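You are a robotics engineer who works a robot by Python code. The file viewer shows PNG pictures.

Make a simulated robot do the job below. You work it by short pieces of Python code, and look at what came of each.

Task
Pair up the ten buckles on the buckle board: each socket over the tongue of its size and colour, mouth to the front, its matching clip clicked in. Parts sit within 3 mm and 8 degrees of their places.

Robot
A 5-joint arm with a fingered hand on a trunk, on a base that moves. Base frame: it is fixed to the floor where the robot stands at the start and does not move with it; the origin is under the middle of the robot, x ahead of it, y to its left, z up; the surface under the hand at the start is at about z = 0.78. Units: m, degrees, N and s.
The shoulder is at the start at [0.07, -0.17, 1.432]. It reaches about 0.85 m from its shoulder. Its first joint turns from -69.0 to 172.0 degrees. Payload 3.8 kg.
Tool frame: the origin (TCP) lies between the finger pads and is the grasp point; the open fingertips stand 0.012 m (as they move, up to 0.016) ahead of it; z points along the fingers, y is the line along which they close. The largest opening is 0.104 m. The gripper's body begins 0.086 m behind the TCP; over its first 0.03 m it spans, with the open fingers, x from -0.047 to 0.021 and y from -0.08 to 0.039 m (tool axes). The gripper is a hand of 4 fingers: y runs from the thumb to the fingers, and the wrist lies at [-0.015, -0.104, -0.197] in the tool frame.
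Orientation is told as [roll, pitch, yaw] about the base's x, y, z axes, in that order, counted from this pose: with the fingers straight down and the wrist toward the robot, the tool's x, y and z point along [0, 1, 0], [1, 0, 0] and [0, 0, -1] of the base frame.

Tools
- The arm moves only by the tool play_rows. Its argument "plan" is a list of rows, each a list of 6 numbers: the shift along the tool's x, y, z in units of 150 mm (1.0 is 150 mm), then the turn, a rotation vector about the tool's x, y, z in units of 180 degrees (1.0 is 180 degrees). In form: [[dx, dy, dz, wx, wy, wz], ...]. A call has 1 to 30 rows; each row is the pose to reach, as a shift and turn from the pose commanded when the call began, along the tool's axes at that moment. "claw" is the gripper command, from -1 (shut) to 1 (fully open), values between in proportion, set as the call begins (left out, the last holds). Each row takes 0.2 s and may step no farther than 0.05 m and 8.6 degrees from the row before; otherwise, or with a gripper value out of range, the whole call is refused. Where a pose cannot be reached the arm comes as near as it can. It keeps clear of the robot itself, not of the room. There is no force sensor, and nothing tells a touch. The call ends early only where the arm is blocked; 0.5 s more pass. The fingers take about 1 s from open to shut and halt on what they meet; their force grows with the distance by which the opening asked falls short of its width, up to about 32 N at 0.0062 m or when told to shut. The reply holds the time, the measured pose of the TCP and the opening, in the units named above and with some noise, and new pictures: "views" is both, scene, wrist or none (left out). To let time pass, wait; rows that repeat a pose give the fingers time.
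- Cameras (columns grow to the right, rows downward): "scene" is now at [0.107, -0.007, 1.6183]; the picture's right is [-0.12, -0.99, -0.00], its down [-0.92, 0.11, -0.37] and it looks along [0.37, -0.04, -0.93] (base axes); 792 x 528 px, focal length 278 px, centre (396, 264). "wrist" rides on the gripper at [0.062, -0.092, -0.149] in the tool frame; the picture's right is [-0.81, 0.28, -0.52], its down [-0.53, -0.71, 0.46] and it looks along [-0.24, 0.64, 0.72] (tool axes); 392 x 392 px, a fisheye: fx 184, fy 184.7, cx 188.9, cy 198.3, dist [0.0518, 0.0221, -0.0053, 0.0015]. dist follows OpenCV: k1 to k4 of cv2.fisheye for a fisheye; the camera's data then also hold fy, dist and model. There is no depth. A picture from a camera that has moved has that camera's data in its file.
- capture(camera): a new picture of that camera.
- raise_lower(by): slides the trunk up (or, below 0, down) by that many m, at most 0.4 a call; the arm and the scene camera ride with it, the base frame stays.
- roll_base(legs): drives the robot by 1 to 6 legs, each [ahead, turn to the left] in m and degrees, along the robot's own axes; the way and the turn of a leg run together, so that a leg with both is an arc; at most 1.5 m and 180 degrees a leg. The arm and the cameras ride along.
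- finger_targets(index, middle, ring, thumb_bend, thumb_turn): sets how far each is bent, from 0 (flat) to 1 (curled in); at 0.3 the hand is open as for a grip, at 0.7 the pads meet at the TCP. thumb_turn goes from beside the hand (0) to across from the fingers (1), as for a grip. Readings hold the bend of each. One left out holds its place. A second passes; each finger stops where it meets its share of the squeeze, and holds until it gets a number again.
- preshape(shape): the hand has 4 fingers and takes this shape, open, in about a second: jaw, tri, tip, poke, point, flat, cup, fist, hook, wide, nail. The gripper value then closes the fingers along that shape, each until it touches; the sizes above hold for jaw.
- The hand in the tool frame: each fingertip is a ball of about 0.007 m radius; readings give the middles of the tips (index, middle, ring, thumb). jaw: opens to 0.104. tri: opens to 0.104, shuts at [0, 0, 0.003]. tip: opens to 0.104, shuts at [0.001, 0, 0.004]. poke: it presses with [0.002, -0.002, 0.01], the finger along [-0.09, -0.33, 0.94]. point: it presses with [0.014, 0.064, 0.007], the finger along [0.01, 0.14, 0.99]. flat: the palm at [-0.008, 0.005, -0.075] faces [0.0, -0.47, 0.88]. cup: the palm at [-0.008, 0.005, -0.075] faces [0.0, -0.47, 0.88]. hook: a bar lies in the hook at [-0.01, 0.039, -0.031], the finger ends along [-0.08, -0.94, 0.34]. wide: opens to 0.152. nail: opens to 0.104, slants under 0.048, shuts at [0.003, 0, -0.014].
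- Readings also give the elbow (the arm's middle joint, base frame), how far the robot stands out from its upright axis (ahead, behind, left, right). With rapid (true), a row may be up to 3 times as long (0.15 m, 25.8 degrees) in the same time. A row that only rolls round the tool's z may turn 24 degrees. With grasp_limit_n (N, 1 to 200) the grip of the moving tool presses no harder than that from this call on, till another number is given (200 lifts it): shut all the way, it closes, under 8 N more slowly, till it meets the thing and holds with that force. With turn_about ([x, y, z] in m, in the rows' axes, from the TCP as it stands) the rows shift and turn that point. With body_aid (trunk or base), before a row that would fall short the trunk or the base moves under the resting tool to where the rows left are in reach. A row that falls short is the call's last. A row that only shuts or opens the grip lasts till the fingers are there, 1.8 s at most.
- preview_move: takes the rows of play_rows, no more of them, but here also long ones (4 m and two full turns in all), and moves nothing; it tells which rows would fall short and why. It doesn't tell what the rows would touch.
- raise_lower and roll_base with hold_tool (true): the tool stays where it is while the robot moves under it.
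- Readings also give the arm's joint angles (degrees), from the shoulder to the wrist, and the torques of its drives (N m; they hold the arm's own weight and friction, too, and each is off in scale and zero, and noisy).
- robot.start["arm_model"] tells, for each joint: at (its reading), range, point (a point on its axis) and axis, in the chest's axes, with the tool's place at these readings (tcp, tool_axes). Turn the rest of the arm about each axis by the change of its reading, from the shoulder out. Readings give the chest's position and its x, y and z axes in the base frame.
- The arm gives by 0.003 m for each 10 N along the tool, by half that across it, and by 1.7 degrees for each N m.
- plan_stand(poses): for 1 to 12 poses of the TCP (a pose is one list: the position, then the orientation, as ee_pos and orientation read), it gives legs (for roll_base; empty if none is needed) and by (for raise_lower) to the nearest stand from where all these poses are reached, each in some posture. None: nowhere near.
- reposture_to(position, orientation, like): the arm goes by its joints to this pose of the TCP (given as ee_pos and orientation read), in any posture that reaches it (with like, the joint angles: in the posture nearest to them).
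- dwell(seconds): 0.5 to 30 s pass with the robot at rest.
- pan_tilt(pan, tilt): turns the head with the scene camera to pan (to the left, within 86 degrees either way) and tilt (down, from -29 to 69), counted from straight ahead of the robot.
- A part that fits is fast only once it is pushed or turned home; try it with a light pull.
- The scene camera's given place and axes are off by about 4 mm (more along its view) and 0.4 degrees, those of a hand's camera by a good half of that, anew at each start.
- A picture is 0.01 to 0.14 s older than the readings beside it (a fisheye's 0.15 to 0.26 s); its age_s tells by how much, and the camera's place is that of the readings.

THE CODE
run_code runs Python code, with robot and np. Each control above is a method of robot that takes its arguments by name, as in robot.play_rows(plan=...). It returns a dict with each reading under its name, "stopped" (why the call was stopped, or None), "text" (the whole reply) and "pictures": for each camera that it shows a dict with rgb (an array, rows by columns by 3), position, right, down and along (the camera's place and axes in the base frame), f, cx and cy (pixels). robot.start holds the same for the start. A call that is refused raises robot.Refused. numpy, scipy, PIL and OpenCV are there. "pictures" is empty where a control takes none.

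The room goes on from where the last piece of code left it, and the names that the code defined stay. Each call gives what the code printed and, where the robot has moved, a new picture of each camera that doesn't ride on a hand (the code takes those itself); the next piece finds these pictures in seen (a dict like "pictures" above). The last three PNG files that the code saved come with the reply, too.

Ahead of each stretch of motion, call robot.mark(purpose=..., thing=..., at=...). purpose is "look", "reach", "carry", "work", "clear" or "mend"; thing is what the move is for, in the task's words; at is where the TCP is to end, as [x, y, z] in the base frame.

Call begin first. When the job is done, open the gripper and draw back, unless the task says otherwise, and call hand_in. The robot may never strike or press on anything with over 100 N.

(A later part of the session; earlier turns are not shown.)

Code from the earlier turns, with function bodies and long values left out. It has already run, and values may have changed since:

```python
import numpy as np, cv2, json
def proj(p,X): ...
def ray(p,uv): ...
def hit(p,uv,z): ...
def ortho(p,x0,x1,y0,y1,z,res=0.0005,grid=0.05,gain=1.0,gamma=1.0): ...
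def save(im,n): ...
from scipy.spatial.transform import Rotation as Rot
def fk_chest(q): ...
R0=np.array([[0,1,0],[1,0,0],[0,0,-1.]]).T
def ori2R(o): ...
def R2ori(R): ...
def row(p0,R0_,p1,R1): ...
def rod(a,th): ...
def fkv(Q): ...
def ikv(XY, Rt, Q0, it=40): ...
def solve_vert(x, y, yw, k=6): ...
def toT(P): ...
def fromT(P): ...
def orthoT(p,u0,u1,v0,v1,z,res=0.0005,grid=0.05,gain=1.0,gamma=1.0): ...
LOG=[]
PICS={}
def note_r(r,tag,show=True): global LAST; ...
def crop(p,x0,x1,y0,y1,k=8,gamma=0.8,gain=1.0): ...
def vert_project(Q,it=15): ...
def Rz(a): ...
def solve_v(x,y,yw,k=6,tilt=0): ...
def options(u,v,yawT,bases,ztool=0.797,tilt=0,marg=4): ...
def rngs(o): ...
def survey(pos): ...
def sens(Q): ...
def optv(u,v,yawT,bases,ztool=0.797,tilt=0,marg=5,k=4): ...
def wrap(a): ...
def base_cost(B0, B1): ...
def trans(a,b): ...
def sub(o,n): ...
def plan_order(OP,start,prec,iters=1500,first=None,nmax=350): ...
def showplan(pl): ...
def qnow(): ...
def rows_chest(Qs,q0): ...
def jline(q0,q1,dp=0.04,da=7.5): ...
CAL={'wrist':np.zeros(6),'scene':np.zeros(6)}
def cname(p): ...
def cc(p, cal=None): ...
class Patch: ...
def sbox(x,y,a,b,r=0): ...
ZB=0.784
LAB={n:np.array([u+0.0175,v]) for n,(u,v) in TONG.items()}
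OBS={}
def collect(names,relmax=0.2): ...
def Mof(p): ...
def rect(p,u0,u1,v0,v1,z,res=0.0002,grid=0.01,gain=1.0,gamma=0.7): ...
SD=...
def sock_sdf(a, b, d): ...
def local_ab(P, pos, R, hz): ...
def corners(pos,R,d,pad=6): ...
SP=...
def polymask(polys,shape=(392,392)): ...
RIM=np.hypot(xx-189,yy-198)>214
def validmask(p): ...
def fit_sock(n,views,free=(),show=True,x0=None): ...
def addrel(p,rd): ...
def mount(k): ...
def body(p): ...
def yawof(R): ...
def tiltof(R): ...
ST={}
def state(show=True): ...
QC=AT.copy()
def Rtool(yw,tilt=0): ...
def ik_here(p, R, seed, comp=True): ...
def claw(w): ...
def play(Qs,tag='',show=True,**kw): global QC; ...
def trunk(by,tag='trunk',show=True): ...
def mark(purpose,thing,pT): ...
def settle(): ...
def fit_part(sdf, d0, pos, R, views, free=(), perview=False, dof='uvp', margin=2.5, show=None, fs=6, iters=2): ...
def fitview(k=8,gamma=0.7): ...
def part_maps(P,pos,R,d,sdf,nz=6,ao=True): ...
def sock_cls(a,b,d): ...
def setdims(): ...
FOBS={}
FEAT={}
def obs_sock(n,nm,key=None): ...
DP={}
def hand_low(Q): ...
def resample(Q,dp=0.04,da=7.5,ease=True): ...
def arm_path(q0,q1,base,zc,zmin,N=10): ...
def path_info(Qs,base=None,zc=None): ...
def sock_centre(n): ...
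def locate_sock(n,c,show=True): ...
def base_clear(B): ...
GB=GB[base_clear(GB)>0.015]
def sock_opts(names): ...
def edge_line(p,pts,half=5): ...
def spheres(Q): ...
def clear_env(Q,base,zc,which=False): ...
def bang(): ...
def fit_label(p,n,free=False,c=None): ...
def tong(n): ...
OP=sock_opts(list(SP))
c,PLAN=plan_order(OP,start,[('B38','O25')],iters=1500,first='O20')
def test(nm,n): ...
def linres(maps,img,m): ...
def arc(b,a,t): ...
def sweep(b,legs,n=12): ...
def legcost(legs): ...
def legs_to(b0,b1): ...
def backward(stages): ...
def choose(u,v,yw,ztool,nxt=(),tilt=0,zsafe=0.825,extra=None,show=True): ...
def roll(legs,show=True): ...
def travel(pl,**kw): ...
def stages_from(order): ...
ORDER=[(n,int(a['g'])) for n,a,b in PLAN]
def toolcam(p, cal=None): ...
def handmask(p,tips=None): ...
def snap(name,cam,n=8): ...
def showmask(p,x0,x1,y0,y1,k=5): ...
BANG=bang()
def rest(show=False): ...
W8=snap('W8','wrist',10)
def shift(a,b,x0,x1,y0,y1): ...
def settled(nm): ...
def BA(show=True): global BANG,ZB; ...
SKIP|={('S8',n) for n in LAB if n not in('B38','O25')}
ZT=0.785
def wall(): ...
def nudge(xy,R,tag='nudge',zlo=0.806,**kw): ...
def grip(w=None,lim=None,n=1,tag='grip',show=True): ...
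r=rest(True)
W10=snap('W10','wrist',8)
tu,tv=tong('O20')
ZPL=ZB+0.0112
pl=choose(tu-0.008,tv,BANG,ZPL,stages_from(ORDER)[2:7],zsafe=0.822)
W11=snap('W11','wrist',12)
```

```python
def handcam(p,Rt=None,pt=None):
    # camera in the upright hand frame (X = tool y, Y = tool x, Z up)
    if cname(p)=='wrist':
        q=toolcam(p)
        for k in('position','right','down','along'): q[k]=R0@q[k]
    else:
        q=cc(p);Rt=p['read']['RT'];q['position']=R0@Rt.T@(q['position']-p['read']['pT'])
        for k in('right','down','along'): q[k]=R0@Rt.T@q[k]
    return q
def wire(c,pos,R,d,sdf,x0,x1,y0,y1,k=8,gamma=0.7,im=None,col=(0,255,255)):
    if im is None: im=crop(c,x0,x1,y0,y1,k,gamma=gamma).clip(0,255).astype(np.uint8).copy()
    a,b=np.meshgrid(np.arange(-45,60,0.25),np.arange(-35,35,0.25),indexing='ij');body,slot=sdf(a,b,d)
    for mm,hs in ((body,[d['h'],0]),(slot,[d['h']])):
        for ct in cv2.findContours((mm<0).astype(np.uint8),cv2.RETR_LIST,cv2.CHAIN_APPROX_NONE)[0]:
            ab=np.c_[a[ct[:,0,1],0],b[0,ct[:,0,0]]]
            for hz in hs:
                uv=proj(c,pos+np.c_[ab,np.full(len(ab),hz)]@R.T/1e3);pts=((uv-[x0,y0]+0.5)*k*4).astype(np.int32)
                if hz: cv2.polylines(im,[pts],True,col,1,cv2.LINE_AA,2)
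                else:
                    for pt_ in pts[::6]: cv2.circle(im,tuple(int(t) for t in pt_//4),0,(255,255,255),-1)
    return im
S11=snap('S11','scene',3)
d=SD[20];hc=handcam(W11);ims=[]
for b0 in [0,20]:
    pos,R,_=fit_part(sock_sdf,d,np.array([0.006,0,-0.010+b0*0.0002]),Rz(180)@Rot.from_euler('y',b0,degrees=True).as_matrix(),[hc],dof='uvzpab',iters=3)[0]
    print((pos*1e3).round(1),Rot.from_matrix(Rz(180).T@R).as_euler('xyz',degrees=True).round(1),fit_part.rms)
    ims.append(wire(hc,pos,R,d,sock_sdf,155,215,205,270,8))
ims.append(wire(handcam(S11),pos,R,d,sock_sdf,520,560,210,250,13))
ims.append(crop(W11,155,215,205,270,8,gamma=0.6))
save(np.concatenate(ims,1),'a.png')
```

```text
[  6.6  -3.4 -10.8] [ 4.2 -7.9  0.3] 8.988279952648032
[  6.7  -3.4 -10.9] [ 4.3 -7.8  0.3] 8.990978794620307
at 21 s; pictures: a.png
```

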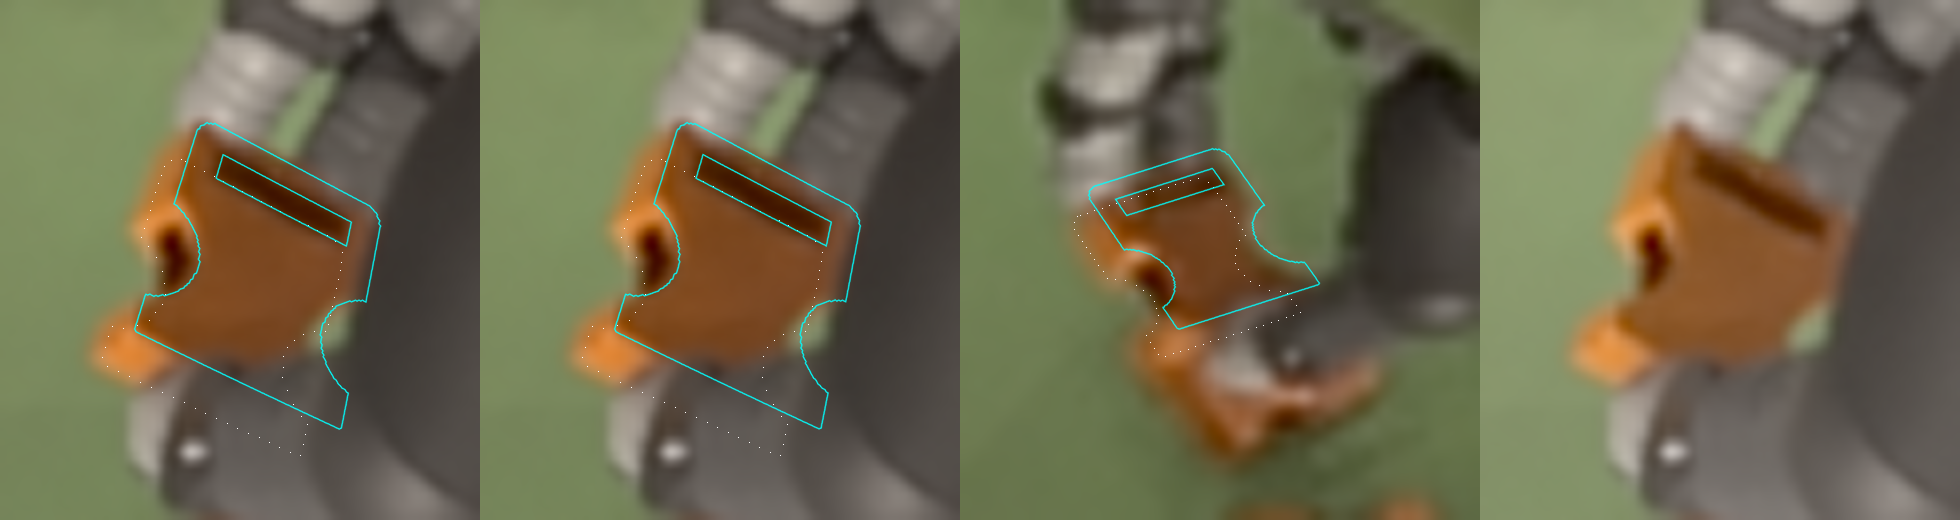

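```python
pl['u']=tu-0.006;pl['v']=tv+0.002
travel(pl);r=rest(True);print(r['gripper_width'],r['fingertips'])
W12=snap('W12','wrist',20);S12=snap('S12','scene',3)
save(crop(W12,60,260,120,330,5,gamma=0.7),'a.png')
uv=proj(cc(S12),ST['p']);print(uv)
```

```text
arm t 23.8 w 0.0273 dq [-0.4  0.4  0.5 -0.3  0.4] tq [-3.01, 6.99, 2.99, -0.43, 0.14] ["joints allow a turn about the tool's z of: [0.0, 0.0]"]
  tcp [388.4 -23.1 836.2] yaw 0.16 tilt [0.07 0.18] | base [ -30.3 -146.7   83.2] zc 1285.6 | err [-0.4 -0.7  2.7] [ 0.07 -0.17 -0.04]
  tcp [388.6 -23.1 835.8] yaw 0.15 tilt [0.01 0.2 ] | base [ -30.4 -146.7   83.2] zc 1285.7 | err [-0.2 -0.6  2.3] [ 0.01 -0.18 -0.05]
0.0273 [[0.0091, 0.0172, 0.004], [-0.0095, 0.0184, 0.0035], [-0.0249, -0.005, -0.0642], [-0.0013, -0.0235, 0.0023]]
[563.78905078 323.12852231]
at 24 s; pictures: scene, a.png
```

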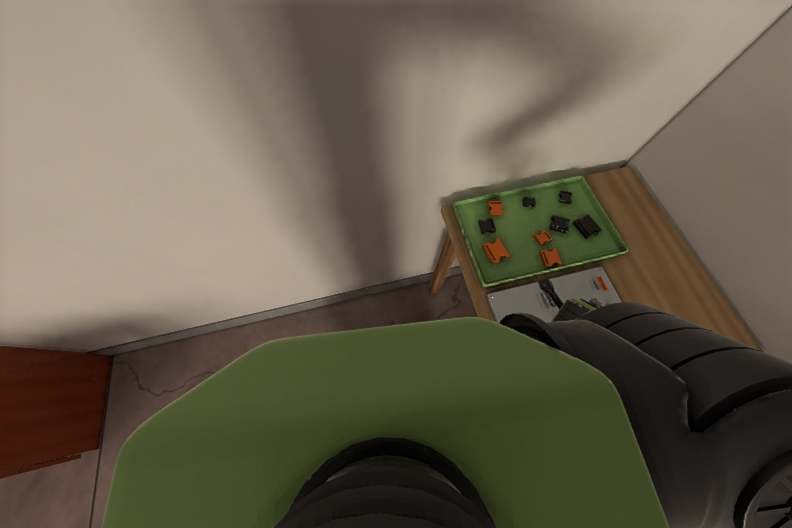

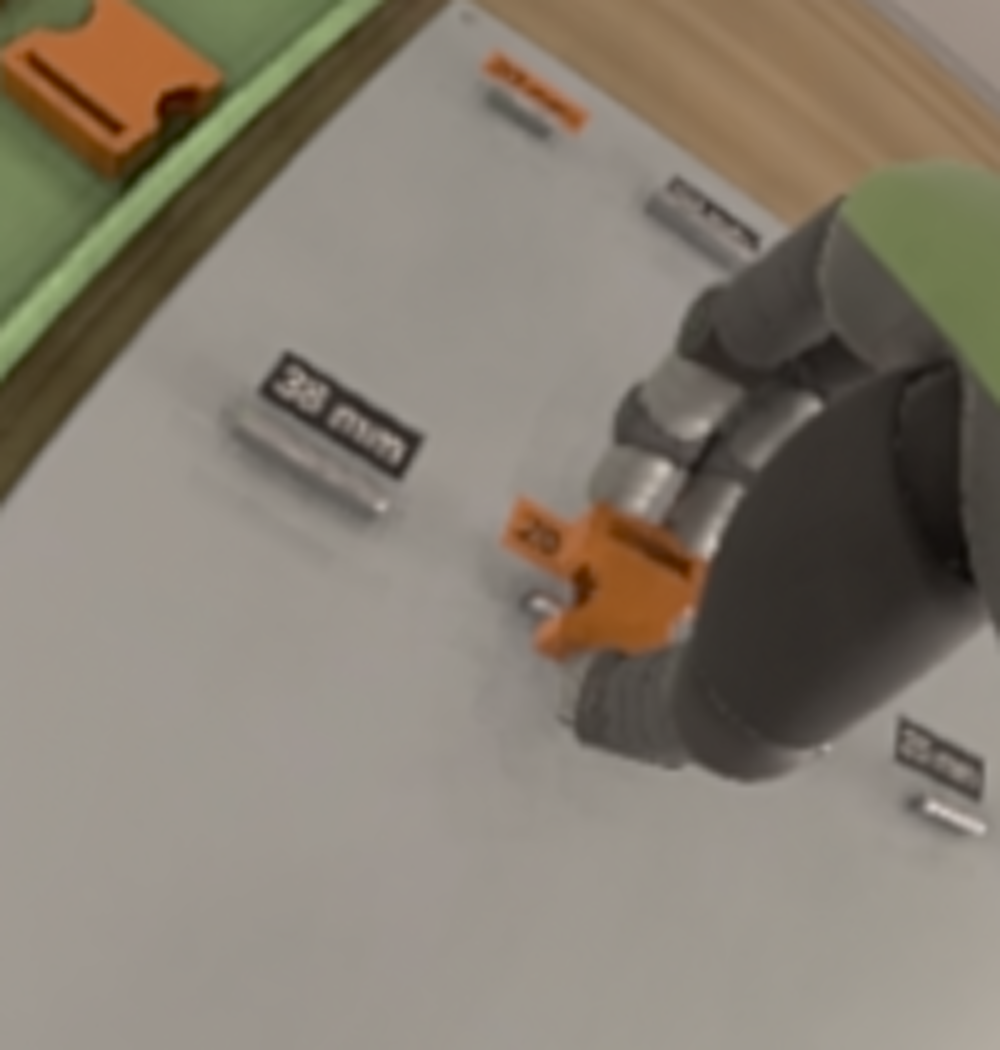

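```python
SKIP|={('W12','O20'),('W12','O32'),('W12','B50')}|{(a,n) for a in('S11','S12') for n in LAB if n not in('O25',)}
collect(['W12','S12']);print([k for k in OBS if k[0] in('W12','S12')])
for n in ['O38']: obs_sock(n,'W12')
for n in ['O38','O50','B32','O25','B38','B50']: obs_sock(n,'S12')
print(BA());print({n:(v*1e3).round(1).tolist() for n,v in LAB.items()})
def ccd(nm): return cc(PICS[nm],CAL[cname(PICS[nm])]+DP.get(nm,np.zeros(6)))
ims=[]
for nm,n in [('W12','B38'),('W12','B25'),('W2','B38'),('W2','O32'),('W1','O50'),('W8','B38')]:
    c=ccd(nm);u,v=LAB[n];us=np.arange(u+0.012,u-0.032,-0.0001);vs=np.arange(v+0.03,v-0.03,-0.0001)
    uv=proj(c,np.stack(np.broadcast_arrays(us[:,None],vs[None,:],ZB),-1)).astype(np.float32)
    im=cv2.remap(c['rgb'].astype(np.float32),uv[...,0],uv[...,1],cv2.INTER_CUBIC);im=np.clip((im-50)*2,0,255).astype(np.uint8).copy()
    for k in range(-30,11,5): cv2.line(im,(0,120-k*10),(12,120-k*10),(255,255,0),1);cv2.putText(im,str(k),(14,124-k*10),0,0.4,(255,255,0),1)
    dd=np.array([u-0.016,v,ZB])-c['position'];cv2.putText(im,'%s %s du %.2f dv %.2f'%(nm,n,-dd[0]/dd[2],-dd[1]/dd[2]),(50,430),0,0.6,(255,255,0),1);ims.append(im)
save(np.concatenate([np.concatenate(ims[:3],1),np.concatenate(ims[3:],1)],0),'a.png')
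```

```text
[('W12', 'O25'), ('W12', 'B38'), ('W12', 'B25'), ('S12', 'O25')]
wrist [ 0.33 -0.6   1.74  1.3   1.14  2.21] sd [1.02 0.93 1.42 1.28 1.05 0.95]
scene [ 5.05  1.49 -3.65  1.19 -4.33 -0.61] ZB 0.7938 +- 0.0020 BANG 0.23
W0:8:0.06:0.3 S1:17:0.07:0.2 W1:6:0.10:3.9 S2:15:0.06:0.1 W2:11:0.03:1.7 S3:5:0.08:0.1 W3:7:0.08:2.4 W4:7:0.05:1.7 W6:7:0.06:0.6 S6:5:0.05:0.1 W7:5:0.05:2.0 S7:6:0.06:0.1 W8:6:0.10:0.4 S8:6:0.07:0.1 W12:4:0.13:0.2 S12:7:0.05:0.1
[]
{'O25': [554.6, 50.2], 'B50': [554.4, -24.9], 'B20': [554.8, -97.8], 'O38': [555.5, -164.6], 'B32': [555.4, -237.4], 'B38': [409.6, 43.0], 'O20': [410.3, -24.0], 'O32': [410.5, -87.9], 'B25': [410.3, -154.2], 'O50': [411.1, -229.5]}
Traceback (most recent call last):
  File "code48", line 15, in <module>
    save(np.concatenate([np.concatenate(ims[:3],1),np.concatenate(ims[3:],1)],0),'a.png')
                         ~~~~~~~~~~~~~~^^^^^^^^^^^
ValueError: all the input array dimensions except for the concatenation axis must match exactly, but along dimension 0, the array at index 0 has size 441 and the array at index 1 has size 440
at 24 s; pictures: none, as the robot has not moved
```

```python
ims=[i[:440,:600] for i in ims]
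save(np.concatenate([np.concatenate(ims[:3],1),np.concatenate(ims[3:],1)],0),'a.png')
```

```text
at 24 s; pictures: a.png
```

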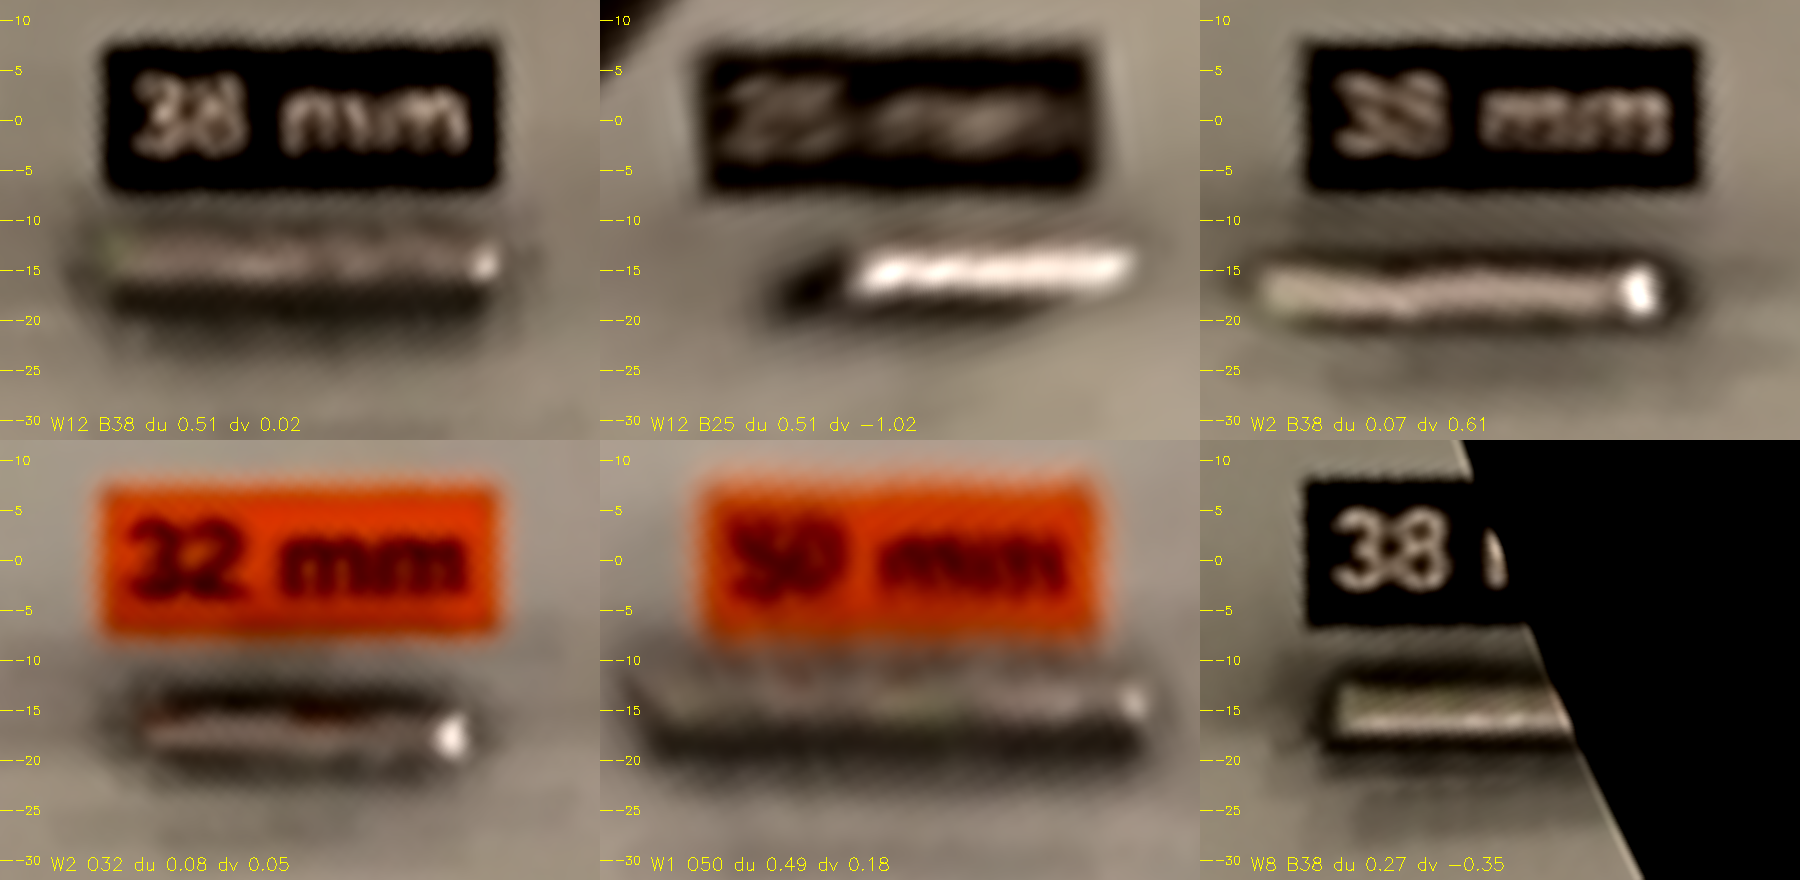

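```python
TOFF=0.0175;TH_=0.008
def heldmask(p):
    # the held part hides the finger tips: only thumb and palm count as hand
    tips=np.array(p['read']['fingertips']);uv=proj(toolcam(p),tips);m=np.zeros((392*4,392*4),np.uint8)
    I=lambda a:tuple(int(round(x*4+1.5)) for x in a)
    w=tips[0,1]-tips[3,1];kn=np.array([204,268-max(0,0.075-w)*330])
    for a,ra,b,rb in [(uv[3]+[0,1],8.5,uv[3]+[5,2.5],11),(uv[3]+[5,2.5],11,kn,14)]:
        for t in np.linspace(0,1,25): cv2.circle(m,I(np.array(a)*(1-t)+np.array(b)*t),int(4*(ra*(1-t)+rb*t)),1,-1)
    return (cv2.resize(m,(392,392),interpolation=cv2.INTER_AREA)>0)|polymask([[(194,252),(198,232),(204,216),(215,200),(213,175),(226,155),(245,148),(392,160),(392,392),(310,330),(268,270),(254,251),(217,279),(198,278)]])|RIM
print(shift(W11,W12,172,198,222,246)[0])
W11['mask']=heldmask(W11)
W12['mask']=heldmask(W12)|polymask([[(155,215),(176,220),(174,236),(172,246),(155,246)]])
S11['mask']=polymask([[(528,236),(537,236),(540,234),(548,230),(560,228),(560,255),(528,255)]],(528,792))
ims=[]
for views in ([W11],[W11,S11],[W11,W12,S11,S11]):
    pos,R,_=fit_part(sock_sdf,d,np.array([0.006,-0.003,-0.010]),Rz(180)@Rot.from_euler('y',-7,degrees=True).as_matrix(),[handcam(p) for p in views],dof='uvzpab',iters=3,margin=1.5)[0]
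    print((pos*1e3).round(1),Rot.from_matrix(Rz(180).T@R).as_euler('xyz',degrees=True).round(1),fit_part.rms)
ims=[wire(handcam(W11),pos,R,d,sock_sdf,155,215,205,270,8),wire(handcam(W12),pos,R,d,sock_sdf,155,215,205,270,8),wire(handcam(S11),pos,R,d,sock_sdf,520,560,210,250,13),crop(S11,520,560,210,250,13,gamma=0.6)]
save(np.concatenate(ims,1),'a.png')
print(proj(handcam(S11),np.array(LAST['fingertips'])@R0.T).round(1))
```

```text
[-0.71 -0.81]
[ 4.8 -1.8 -7.9] [ 6.2 -9.8  0.1] 10.151948246560988
[ 5.2 -1.7 -8.5] [ 4.7 -9.1  0.4] 10.353848109050682
[ 4.9 -1.3 -8.3] [ 3.7 -9.4  0.5] 9.187144189211438
[[529.2 222.8]
 [536.  220.4]
 [561.5 211.5]
 [541.2 235.5]]
at 24 s; pictures: a.png
```

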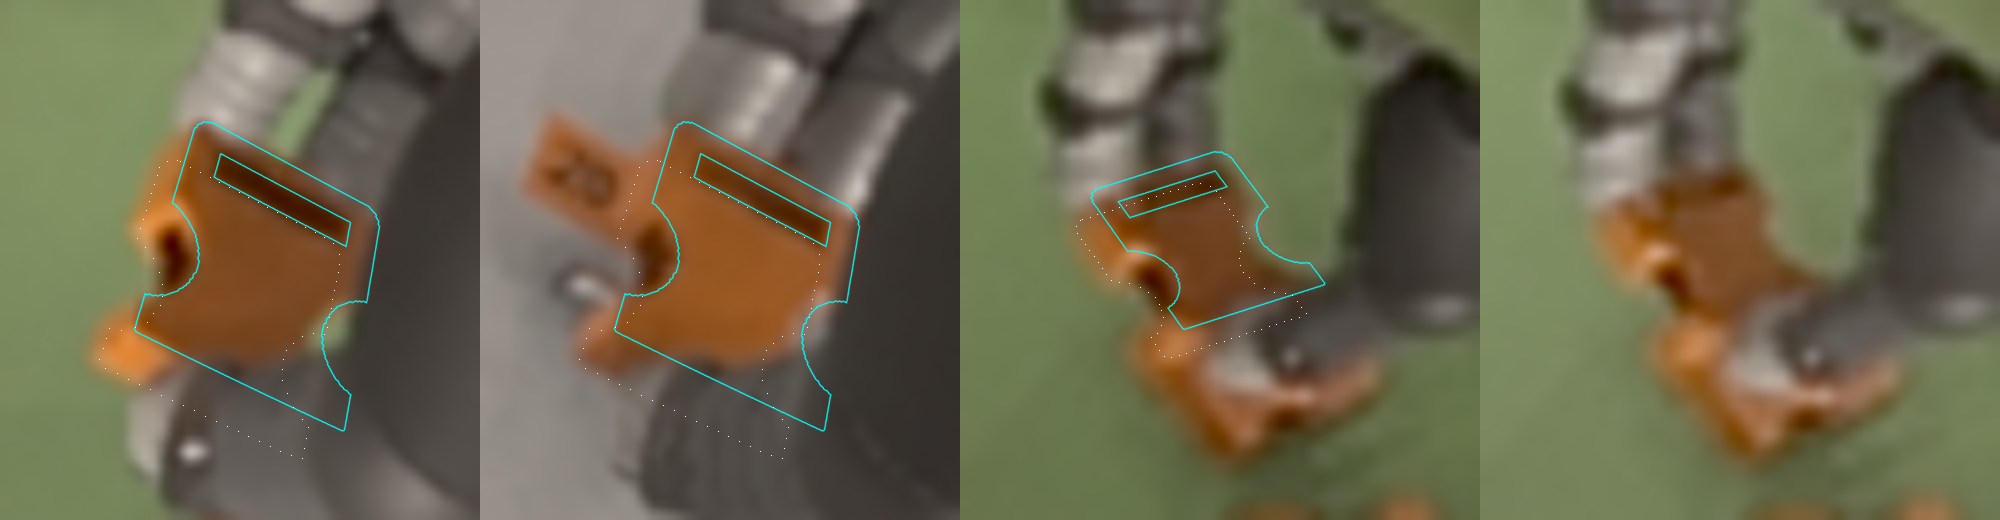

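```python
HOLD=dict(pos=np.array([0.0048,-0.0016,-0.0083]),R=R)
def held_world():
    Rw=ST['R']@R0.T;return ST['p']+Rw@HOLD['pos'],Rw@HOLD['R']
def slot_err(n,show=True):
    p,Rw=held_world();e=p[:2]-tong(n);ey=wrap(np.degrees(np.arctan2(Rw[1,0],Rw[0,0]))-180-BANG)
    if show: print('  slot - tongue',(e*1e3).round(2),'yaw %.2f'%ey,'bottom over board %.1f'%((p[2]-ZB)*1e3))
    return e,ey,p[2]-ZB
slot_err('O20')
trunk(0.8135-ST['p'][2]);slot_err('O20');rest(True);slot_err('O20')
W13=snap('W13','wrist',12);save(crop(W13,100,240,170,290,7,gamma=0.7),'a.png')
for n in ['B38','O25','B25']:
    o=fit_label(W13,n);print(n,o and o['x'][:2].round(2))
print(shift(W12,W13,176,198,226,246)[0])
```

```text
slot - tongue [ 0.65 -0.53] yaw 0.42 bottom over board 33.7
trunk -0.0223 t 25.2 w 0.0273 dq [-0.3  0.3  0.4 -0.2  0.3] tq [-1.77, 5.78, 2.64, -0.35, 0.04] 
  tcp [387.  -22.4 814.1] yaw 0.26 tilt [-0.03  0.11] | base [ -30.8 -146.8   83.2] zc 1264.3 | err [-1.6  0.1  1.8] [-0.03 -0.07  0.06]
  slot - tongue [-0.94  0.12] yaw 0.52 bottom over board 12.0
  tcp [387.5 -22.3 813.7] yaw 0.22 tilt [-0.03  0.11] | base [ -30.6 -146.8   83.2] zc 1264.3 | err [-1.2  0.1  1.5] [-0.04 -0.08  0.02]
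  slot - tongue [-0.47  0.2 ] yaw 0.48 bottom over board 11.7
B38 [-2.02  0.72]
O25 [-1.01  0.86]
B25 [-1.78  0.93]
[-0.33 -0.36]
at 26 s; pictures: scene, a.png
```

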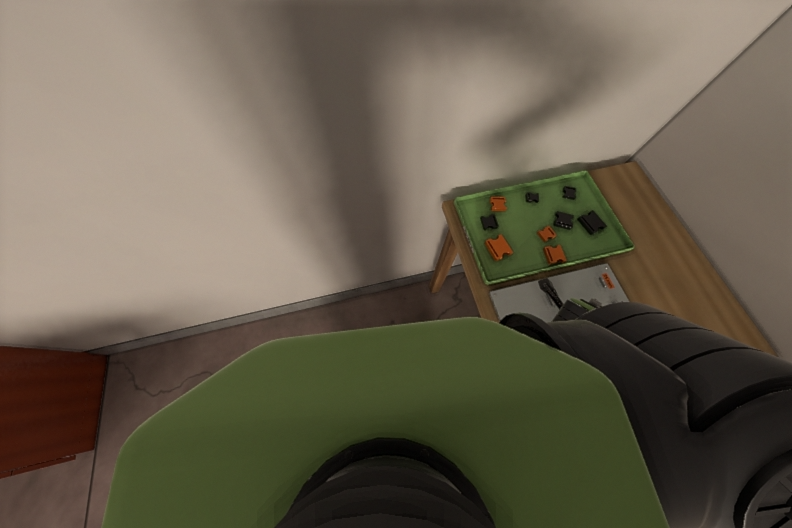

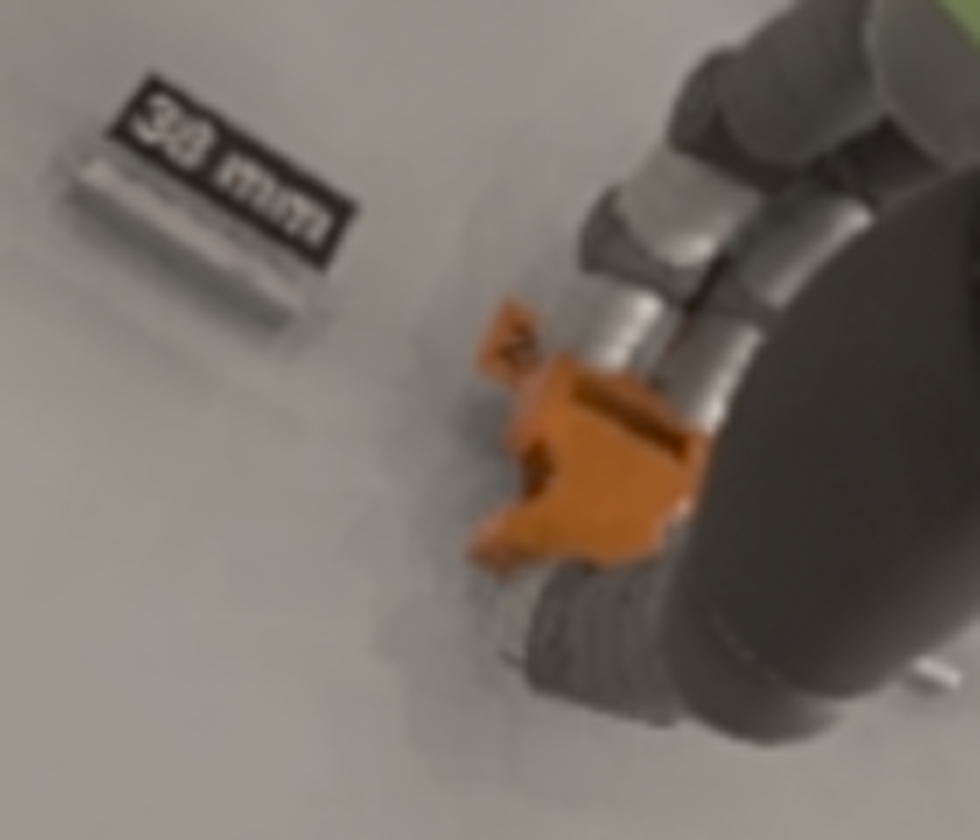

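```python
def prior_of(nm):
    w=cname(PICS[nm])=='wrist'
    if settled(nm): return (0.0008,0.0009) if w else (0.0004,0.0004)
    return (0.0025,0.005) if w else (0.0005,0.001)
def BA(show=True):
    global ZB,BANG
    ln=list(LAB);fn=list(FEAT);pn=set(k[0] for k in list(OBS)+list(FOBS));pn=[n for n in PICS if n in pn]
    o1=13+2*len(ln);o2=o1+3*len(fn)
    x=np.r_[CAL['wrist'],CAL['scene'],ZB,np.concatenate([LAB[n] for n in ln]),np.ravel([FEAT[n] for n in fn]),np.ravel([DP.get(n,np.zeros(6)) for n in pn])]
    per=[];pw=[]
    for nm in pn:
        keys=[(nm,n) for n in ln if (nm,n) in OBS]+[(nm,n) for n in fn if (nm,n) in FOBS]
        idx=np.array([[13+2*ln.index(n),14+2*ln.index(n),12] if n in LAB else [o1+3*fn.index(n)+j for j in range(3)] for _,n in keys])
        ob=[OBS.get(k) or FOBS[k] for k in keys]
        per.append((keys,idx,np.array([o['uv'] for o in ob]),np.array([o.get('sig',0.1) for o in ob])[:,None]))
        sp,sr=prior_of(nm);pw+=[1/sp**2]*3+[1/sr**2]*3
    prs=np.r_[[0.0018,0.0018,0.0025],[0.003]*3,[0.003,0.003,0.005],[0.005]*3];pw=np.array(pw)
    for it in range(5):
        Hs=np.zeros((len(x),len(x)));g=np.zeros(len(x));allr=[]
        Hs[range(12),range(12)]+=1/prs**2;g[:12]+=x[:12]/prs**2
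        ii=np.arange(o2,len(x));Hs[ii,ii]+=pw;g[ii]+=pw*x[ii]
        # the touch on the tray floor fixes the height scale
        if 'sO20' in fn: j=o1+3*fn.index('sO20')+2;Hs[j,j]+=1/0.0005**2;g[j]+=(x[j]-0.7947)/0.0005**2
        for i,nm in enumerate(pn):
            keys,idx,uv,sig=per[i];p=PICS[nm];co=0 if cname(p)=='wrist' else 6
            cal=x[co:co+6]+x[o2+6*i:o2+6*i+6];X=x[idx];c=cc(p,cal);u0=proj(c,X);r=(u0-uv)/sig;allr.append(u0-uv)
            w=1/(1+(r**2).sum(1)/9)
            Jc=np.stack([(proj(cc(p,cal+1e-6*e),X)-u0)/1e-6 for e in np.eye(6)],-1)/sig[...,None]
            Jx=np.stack([(proj(c,X+1e-6*e)-u0)/1e-6 for e in np.eye(3)],-1)/sig[...,None]
            if it<2: w=np.sqrt(w)
            for j in range(len(keys)):
                J=np.concatenate([Jc[j],Jc[j],Jx[j]],1);ids=np.r_[co+np.arange(6),o2+6*i+np.arange(6),idx[j]]
                Hs[np.ix_(ids,ids)]+=w[j]*J.T@J;g[ids]+=w[j]*J.T@r[j]
        Hs+=np.eye(len(x))*1e2;x=x-np.linalg.solve(Hs,g)
    sd=np.sqrt(np.diag(np.linalg.inv(Hs)))
    CAL['wrist']=x[:6];CAL['scene']=x[6:12];ZB=x[12]
    for i,n in enumerate(ln): LAB[n]=x[13+2*i:15+2*i]
    for i,n in enumerate(fn): FEAT[n]=x[o1+3*i:o1+3*i+3]
    for i,n in enumerate(pn): DP[n]=x[o2+6*i:o2+6*i+6]
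    BANG=bang()
    if show:
        print('wrist',(x[:6]*1e3).round(2),'sd',(sd[:6]*1e3).round(2));print('scene',(x[6:12]*1e3).round(2),'ZB %.4f +- %.4f'%(ZB,sd[12]),'BANG %.2f'%BANG)
        print(' '.join('%s:%d:%.2f:%.1f'%(nm,len(r),np.sqrt(np.mean(r**2)),np.linalg.norm(DP[nm][:3])*1e3) for nm,r in list(zip(pn,allr))[-10:]))
    return [(k,a.round(1).tolist()) for pe,r in zip(per,allr) for k,a in zip(pe[0],r) if np.abs(a).max()>0.4]
def tool_true(nm):
    c=ccd(nm);tc=toolcam(PICS[nm]);Mw=np.stack([c[k] for k in('right','down','along')],1);Mt=np.stack([tc[k] for k in('right','down','along')],1)
    R=Mw@Mt.T;return c['position']-R@tc['position'],R
def cmd_pose(rd):
    P,R,_,_=fkv(rd['qc']);return rd['cp']+rd['cR']@P[0],rd['cR']@R[0]
SKIP|={('W13','O20'),('W13','O32'),('W13','B50')}
collect(['W13']);obs_sock('O38','W13');print(BA())
for nm in ['W6','W8','W12','W13']:
    p,R=tool_true(nm);rd=PICS[nm]['read'];print(nm,(p*1e3).round(1),'minus read',((p-rd['pT'])*1e3).round(1),'minus cmd',((p-cmd_pose(rd)[0])*1e3).round(1),'yaw %.2f'%yawof(R))
ST['p'],ST['R']=tool_true('W13');slot_err('O20')
```

```text
wrist [ 0.48 -1.47  2.47 -0.37 -1.26 -0.15] sd [0.73 0.63 0.63 1.38 1.39 1.29]
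scene [ 5.05  2.34 -2.88  1.68 -4.85 -2.39] ZB 0.7932 +- 0.0008 BANG 0.37
W4:7:0.05:2.0 W6:7:0.06:1.4 S6:5:0.05:0.1 W7:5:0.05:2.0 S7:6:0.07:0.2 W8:6:0.07:0.5 S8:6:0.08:0.1 W12:4:0.05:0.6 S12:7:0.05:0.1 W13:4:0.04:1.3
[]
W6 [422.6 293.5 821.9] minus read [-0.8 -1.  -0.4] minus cmd [ 0.3 -0.9 -0.5] yaw 87.11
W8 [397.1 204.  836.3] minus read [ 0.3  0.1 -0.3] minus cmd [ 0.6 -1.6 -1.1] yaw 94.54
W12 [388.3 -23.  835.5] minus read [-0.3  0.1 -0.3] minus cmd [-0.5 -0.6  2. ] yaw 0.17
W13 [388.6 -22.9 813.6] minus read [ 1.1 -0.6 -0.1] minus cmd [-0.1 -0.5  1.4] yaw 0.19
  slot - tongue [ 0.68 -0.82] yaw 0.32 bottom over board 12.1
at 26 s; pictures: none, as the robot has not moved
```

```python
W13['mask']=heldmask(W13)|polymask([[(160,205),(178,210),(177,221),(172,229),(160,229)]])
for views,dof in (([W11,W12,W13],'uvzpab'),([W11,W12,S11,S11],'uvzpab'),([W11,W12,W13],'uvpab')):
    pos,R,_=fit_part(sock_sdf,d,np.array([0.0048,-0.0016,-0.0083]),HOLD['R'],[handcam(p) for p in views],dof=dof,iters=2,margin=1.5)[0]
    print((pos*1e3).round(1),Rot.from_matrix(Rz(180).T@R).as_euler('xyz',degrees=True).round(1),fit_part.rms)
    HOLD=dict(pos=pos,R=R);slot_err('O20')
save(np.concatenate([wire(handcam(W13),pos,R,d,sock_sdf,155,215,205,270,8),showmask(dict(W8,mask=handmask(W8),tipuv=W8['tipuv']),160,220,200,265,8)],1),'a.png')
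```

```text
[  7.5  -2.1 -11.3] [ 5.  -8.6  0.7] 7.853040759227743
  slot - tongue [ 3.36 -1.35] yaw 0.54 bottom over board 9.1
[ 5.8 -1.1 -9.2] [ 3.7 -9.4  0.7] 9.332872887128536
  slot - tongue [ 1.72 -0.33] yaw 0.54 bottom over board 11.3
[ 5.3 -1.2 -8.3] [  5.3 -10.4   0.1] 7.863226096521234
  slot - tongue [ 1.17 -0.38] yaw -0.09 bottom over board 12.1
at 26 s; pictures: a.png
```

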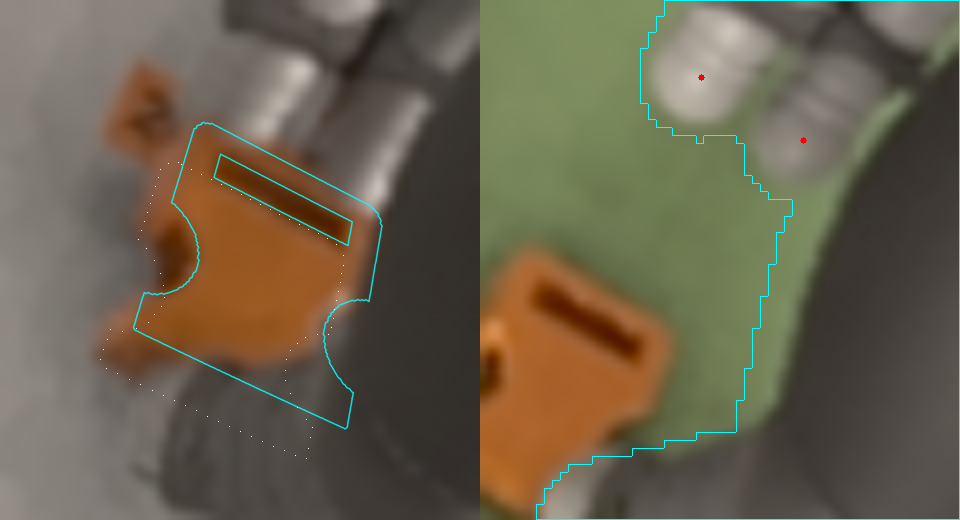

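```python
HOLD['pos']=np.array([0.0057,-0.0011,-0.0091])
def q_rel(du,dv,dyaw=0,q=None,rot=None):
    q=QC if q is None else q;P,R,_,_=fkv(q);Hh=Rz(ST['base'][2]).T
    Rn=Rz(float(dyaw))@R[0]
    if rot is not None: Rn=Hh@rot@Hh.T@Rn
    Q,P1,e=ikv((P[0]+Hh@np.array([du,dv,0]))[None,:2],Rn[None],q[None].copy(),20);assert e[0]<1e-4,e
    return Q[0],P1[0,2]-P[0,2]
NW=[13]
def look(labels=None,n=10,held=True,show=True,dwell=True):
    if dwell: rest()
    NW[0]+=1;nm='W%d'%NW[0];p=snap(nm,'wrist',n)
    if held: p['mask']=p['mask']|heldmask(p)
    got=[]
    for k in (labels if labels is not None else LAB):
        o=fit_label(p,k)
        if o and o['rel']<0.16 and np.abs(o['x'][:2]).max()<6: OBS[nm,k]=o;got.append(k)
    bad=BA(False) if got else []
    ST['p'],ST['R']=tool_true(nm);ST['err']=ST['p']-cmd_pose(LAST)[0];ST['rerr']=Rot.from_matrix(ST['R']@cmd_pose(LAST)[1].T).as_rotvec(degrees=True)
    if show: print(nm,got,[b for b in bad if b[0][0]==nm],'tcp',(ST['p']*1e3).round(1),'yaw %.2f'%yawof(ST['R']),'-read',((ST['p']-LAST['pT'])*1e3).round(1),'-cmd',(ST['err']*1e3).round(1))
    return p
e,ey,hz=slot_err('O20')
q,dz=q_rel(-e[0],-e[1],0);print(dz)
play([q],'nudge',show=False)
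p=look(['B38','O25','B25']);slot_err('O20')
```

```text
slot - tongue [ 1.58 -0.32] yaw -0.09 bottom over board 11.3
0.0018840611840412191
W14 ['B38', 'O25', 'B25'] [] tcp [387.2 -22.3 815.1] yaw 0.15 -read [ 0.5 -0.5  1.2] -cmd [ 0.2 -0.2  1. ]
  slot - tongue [-0.04  0.15] yaw -0.16 bottom over board 13.0
at 27 s; pictures: scene
```

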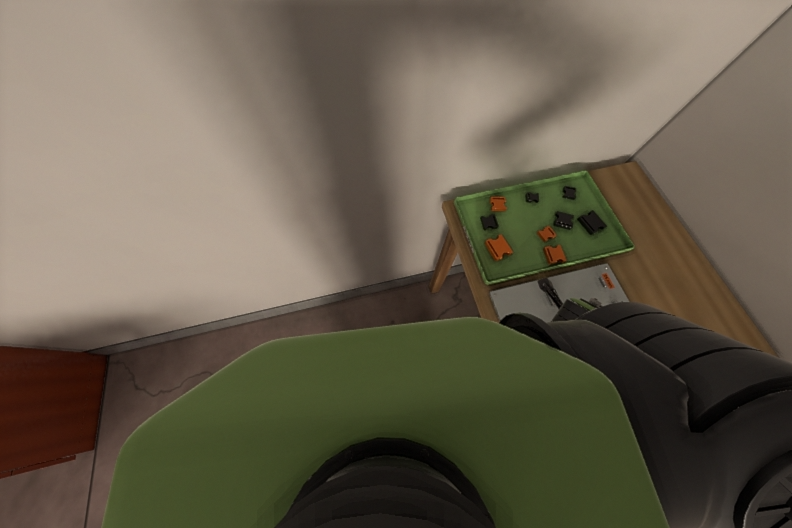

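```python
trunk(ZB+0.0116-ST['p'][2])
p=look(['B38','O25','B25']);slot_err('O20');print(LAST['gripper_width'],LAST['fingertips'],LAST['joint torques'])
print(shift(PICS['W14'],p,176,198,226,246)[0])
save(np.concatenate([wire(handcam(a),HOLD['pos'],HOLD['R'],d,sock_sdf,150,215,200,270,8) for a in(PICS['W14'],p)]+[crop(p,150,215,200,270,8,gamma=0.7)],1),'a.png')
```

```text
trunk -0.0105 t 27.5 w 0.0271 dq [-0.2  0.1  0.4 -0.3  0.2] tq [-1.74, 5.89, 2.27, -0.52, 0.1] 
  tcp [385.7 -24.1 805.2] yaw 0.11 tilt [-0.08 -0.02] | base [ -30.7 -146.7   83.2] zc 1254.3 | err [-1.4 -2.   1.1] [-0.09  0.05 -0.08]
W15 ['B38', 'O25'] [] tcp [386.  -23.3 805.2] yaw 0.09 -read [ 0.4  0.9 -0. ] -cmd [-0.9 -1.2  0.8]
  slot - tongue [-1.12 -0.87] yaw -0.24 bottom over board 3.1
0.027 [[0.0091, 0.0172, 0.004], [-0.0089, 0.017, 0.0025], [-0.0249, -0.005, -0.0642], [-0.0005, -0.0254, 0.0037]] [-1.93, 6.28, 0.36, 2.48, -0.12, -0.61, 0.13]
[ 0.12 -0.17]
at 28 s; pictures: scene, a.png
```

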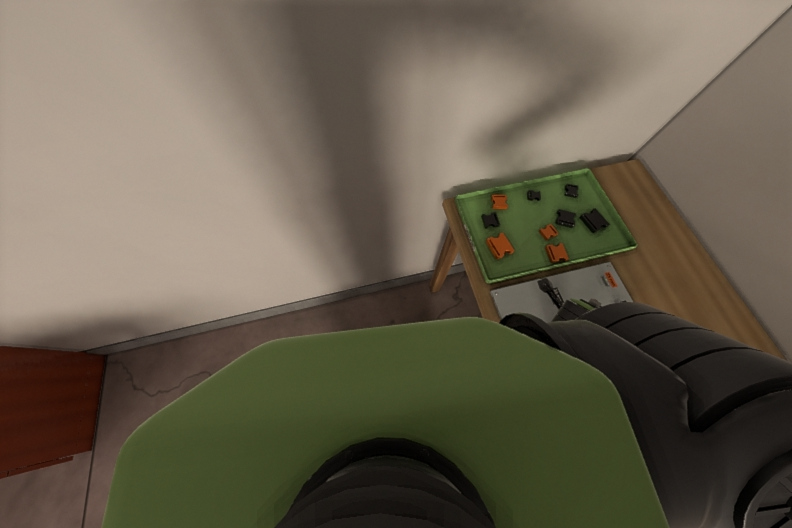

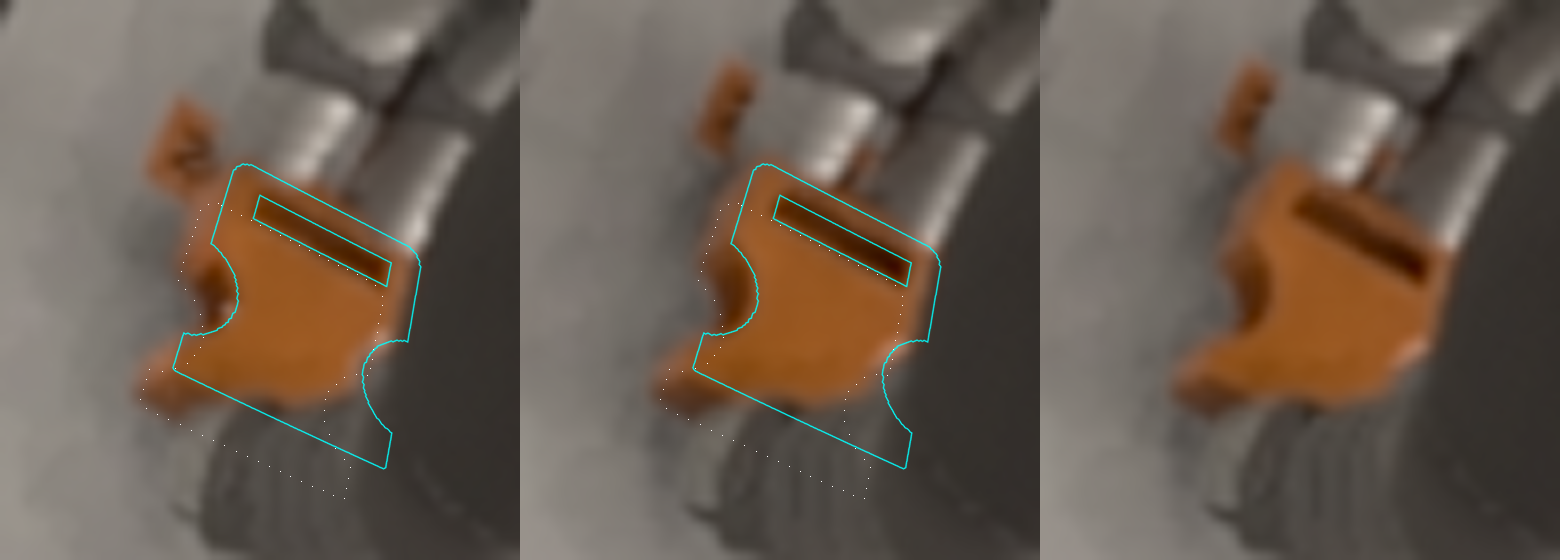

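```python
mark('clear','orange 20 mm socket',ST['p'])
grip(0.05,n=2)
p=look(['B38','O25','B25'],held=False)
tu,tv=tong('O20');c=ccd('W%d'%NW[0])
pos,R,_=fit_part(sock_sdf,d,np.array([tu,tv,ZB]),Rz(180+BANG),[c],dof='uvp',margin=1.5)[0];print((pos-[tu,tv,ZB])*1e3,Rot.from_matrix(Rz(180).T@R).as_euler('xyz',degrees=True).round(1),fit_part.rms)
save(np.concatenate([wire(c,np.array([tu,tv,ZB]),Rz(180+BANG),d,sock_sdf,150,215,200,280,8),crop(p,150,215,200,280,8,gamma=0.7)],1),'a.png')
```

```text
grip t 29.6 w 0.0498 dq [-0.2  0.1  0.3 -0.2  0.2] tq [-2.08, 6.17, 3.33, -0.42, 0.09] ["joints allow a turn about the tool's z of: [0.0, 0.0]"]
  tcp [386.2 -24.2 805. ] yaw 0.12 tilt [-0.1  -0.01] | base [ -30.5 -146.6   83.2] zc 1254.5 | err [-1.  -2.1  0.7] [-0.1   0.03 -0.08]
  tips [[9.5, 32.1, 4.0], [-9.9, 31.7, 4.1], [-0.8, -33.4, 2.2]]
W16 ['B38', 'O25'] [] tcp [386.3 -23.3 805.1] yaw 0.11 -read [0.1 0.7 0. ] -cmd [-0.9 -1.3  0.8]
[ 0.02553558 -0.21441696  0.        ] [0.  0.  0.7] 4.830265434173905
at 30 s; pictures: scene, a.png
```

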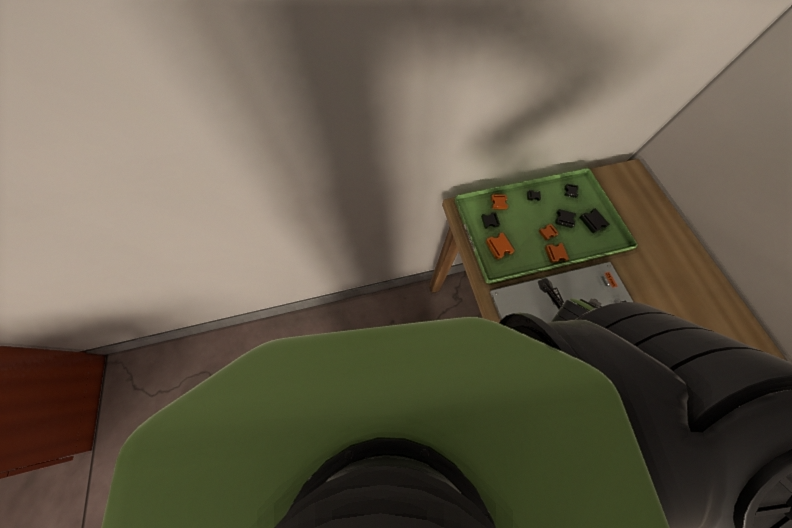

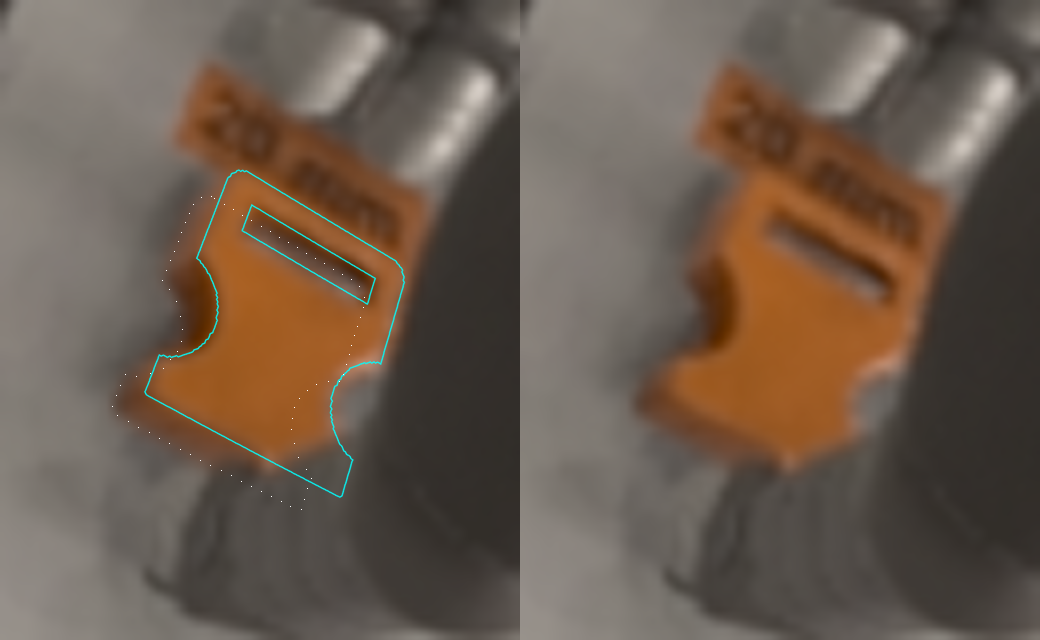

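```python
DONE=['O20'];ZG=0.7971
def replan(first=None):
    global OP,PLAN,ORDER
    OP={}
    for n in SP:
        if n in DONE: continue
        u,v=sock_centre(n);ph=SP[n][2];tu,tv=tong(n);d=SD[int(n[1:])]
        for g in ([90,270] if n=='O32' else [0,180]):
            OP[n,g]=(optv(u,v,ph+180+g,GB),optv(tu-(d['L']/2-d['s0'])/1e3,tv,g,GB,ztool=0.805))
    print({k:(len(a['c']),len(b['c'])) for k,(a,b) in OP.items() if len(a['c']) and len(b['c'])})
    st=dict(b=ST['base'][None],q=QC[None],zc=np.array([ST['cp'][2]]))
    c,PLAN=plan_order(OP,st,[('B38','O25')],iters=1200,first=first);ORDER=[(n,int(a['g'])) for n,a,b in PLAN];print(c,ORDER)
NAME=lambda n,k:'%s %s mm %s'%({'O':'orange','B':'black'}[n[0]],n[1:],k)
def zest():
    # tool height: commanded pose plus the mean error read in about this posture
    es=[]
    for d_ in LOG[::-1]:
        if 'qc' not in d_ or np.abs(d_['qc']-QC).max()>5: break
        es.append(d_['pT'][2]-cmd_pose(d_)[0][2])
    es=[e for i,e in enumerate(es) if i==0 or LOG[-i]['tag']!='dwell']
    return cmd_pose(LAST)[0][2]+np.sum(es)/(len(es)+0.5)
def sock_reach(n,g,tilt=0):
    d=SD[int(n[1:])];u,v=sock_centre(n);i=ORDER.index((n,g))
    pl=choose(u,v,SP[n][2]+180+g,ZG,stages_from(ORDER[i:])[1:6],tilt=tilt)
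    mark('reach',NAME(n,'socket'),[u,v,ZG]);w=(d['L']+14)/1e3
    if pl['zt']-ST['cp'][2]<0.003: pl['zt']=ST['cp'][2]
    travel(pl,claw=claw(w),show=False);return pl
def rel_err(xy,yw):
    e=np.array(xy)-ST['p'][:2];et=ST['R'][:2,:2].T@e;ey=wrap(yw-yawof(ST['R']))
    print('  to go: table',(e*1e3).round(1),'tool',(et*1e3).round(1),'yaw %.1f'%ey);return e,et,ey
def sock_aim(n,g):
    p=look([],held=False,show=False);c=cc(p);locate_sock(n,c);d=SD[int(n[1:])];u,v,ph=SP[n]
    save(wire(c,np.array([u,v,ZT]),Rz(ph),d,sock_sdf,100,240,190,330,5,gamma=0.6),'a.png')
    return rel_err(sock_centre(n),SP[n][2]+180+g)
replan();showplan(PLAN)
```

```text
{('B50', 180): (188, 4), ('B25', 0): (260, 385), ('B38', 180): (351, 39), ('B20', 0): (97, 527), ('O25', 0): (379, 448), ('O25', 180): (2, 4), ('O38', 0): (26, 531), ('O32', 90): (158, 843), ('B32', 0): (220, 534), ('O50', 0): (33, 374), ('O50', 180): (289, 33)}
109.9018235206604 [(np.str_('B25'), 0), (np.str_('O50'), 180), (np.str_('O32'), 90), (np.str_('B38'), 180), (np.str_('O38'), 0), (np.str_('B32'), 0), (np.str_('O25'), 0), (np.str_('B50'), 180), (np.str_('B20'), 0)]
B25 g 0 pick [ 0.    0.03 83.  ] [-55.  91.  93. -15. 108.] zc 1.25 | place [-0.04 -0.3  83.  ] [-47.  50. 133. -94. 118.] zc 1.26
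O50 g 180 pick [ -0.04  -0.27 103.  ] [  -4.   37.  102. -101.   95.] zc 1.26 | place [-0.04 -0.54 78.  ] [-60. 130.  92.  48.  39.] zc 1.16
O32 g 90 pick [ 0.   -0.06 93.  ] [-59. 113.  92.  36.  51.] zc 1.19 | place [-0.04 -0.27 63.  ] [-52. 103. 128. -22.  81.] zc 1.19
B38 g 180 pick [ 0.04 -0.09 73.  ] [-60. 128. 115. -36. 140.] zc 1.18 | place [ 0.   -0.21 73.  ] [-61. 133. 106.  37.  36.] zc 1.17
O38 g 0 pick [ 0.04 -0.12 73.  ] [-60. 131.  97.  44.  39.] zc 1.16 | place [ 0.   -0.24 68.  ] [-35.  47. 110. -70.  98.] zc 1.33
B32 g 0 pick [  0.    -0.24 113.  ] [  2.  34.  79. -96. 111.] zc 1.33 | place [ 0.   -0.33 68.  ] [-32.  45. 110. -72.  94.] zc 1.33
O25 g 0 pick [ 0.04 -0.09 98.  ] [-34.  44. 109. -79. 108.] zc 1.33 | place [ 0.04 -0.15 83.  ] [-31.  43. 109. -81. 105.] zc 1.33
B50 g 180 pick [ 0.04 -0.15 83.  ] [  2.  35.  77. -67.  73.] zc 1.34 | place [ 0.   -0.33 73.  ] [-60. 134.  71.  72.  37.] zc 1.09
B20 g 0 pick [ 0.04 -0.09 93.  ] [-58. 112.  79.  48.  55.] zc 1.16 | place [ 0.04 -0.18 73.  ] [-46.  53. 121. -77. 112.] zc 1.30
at 30 s; pictures: none, as the robot has not moved
```

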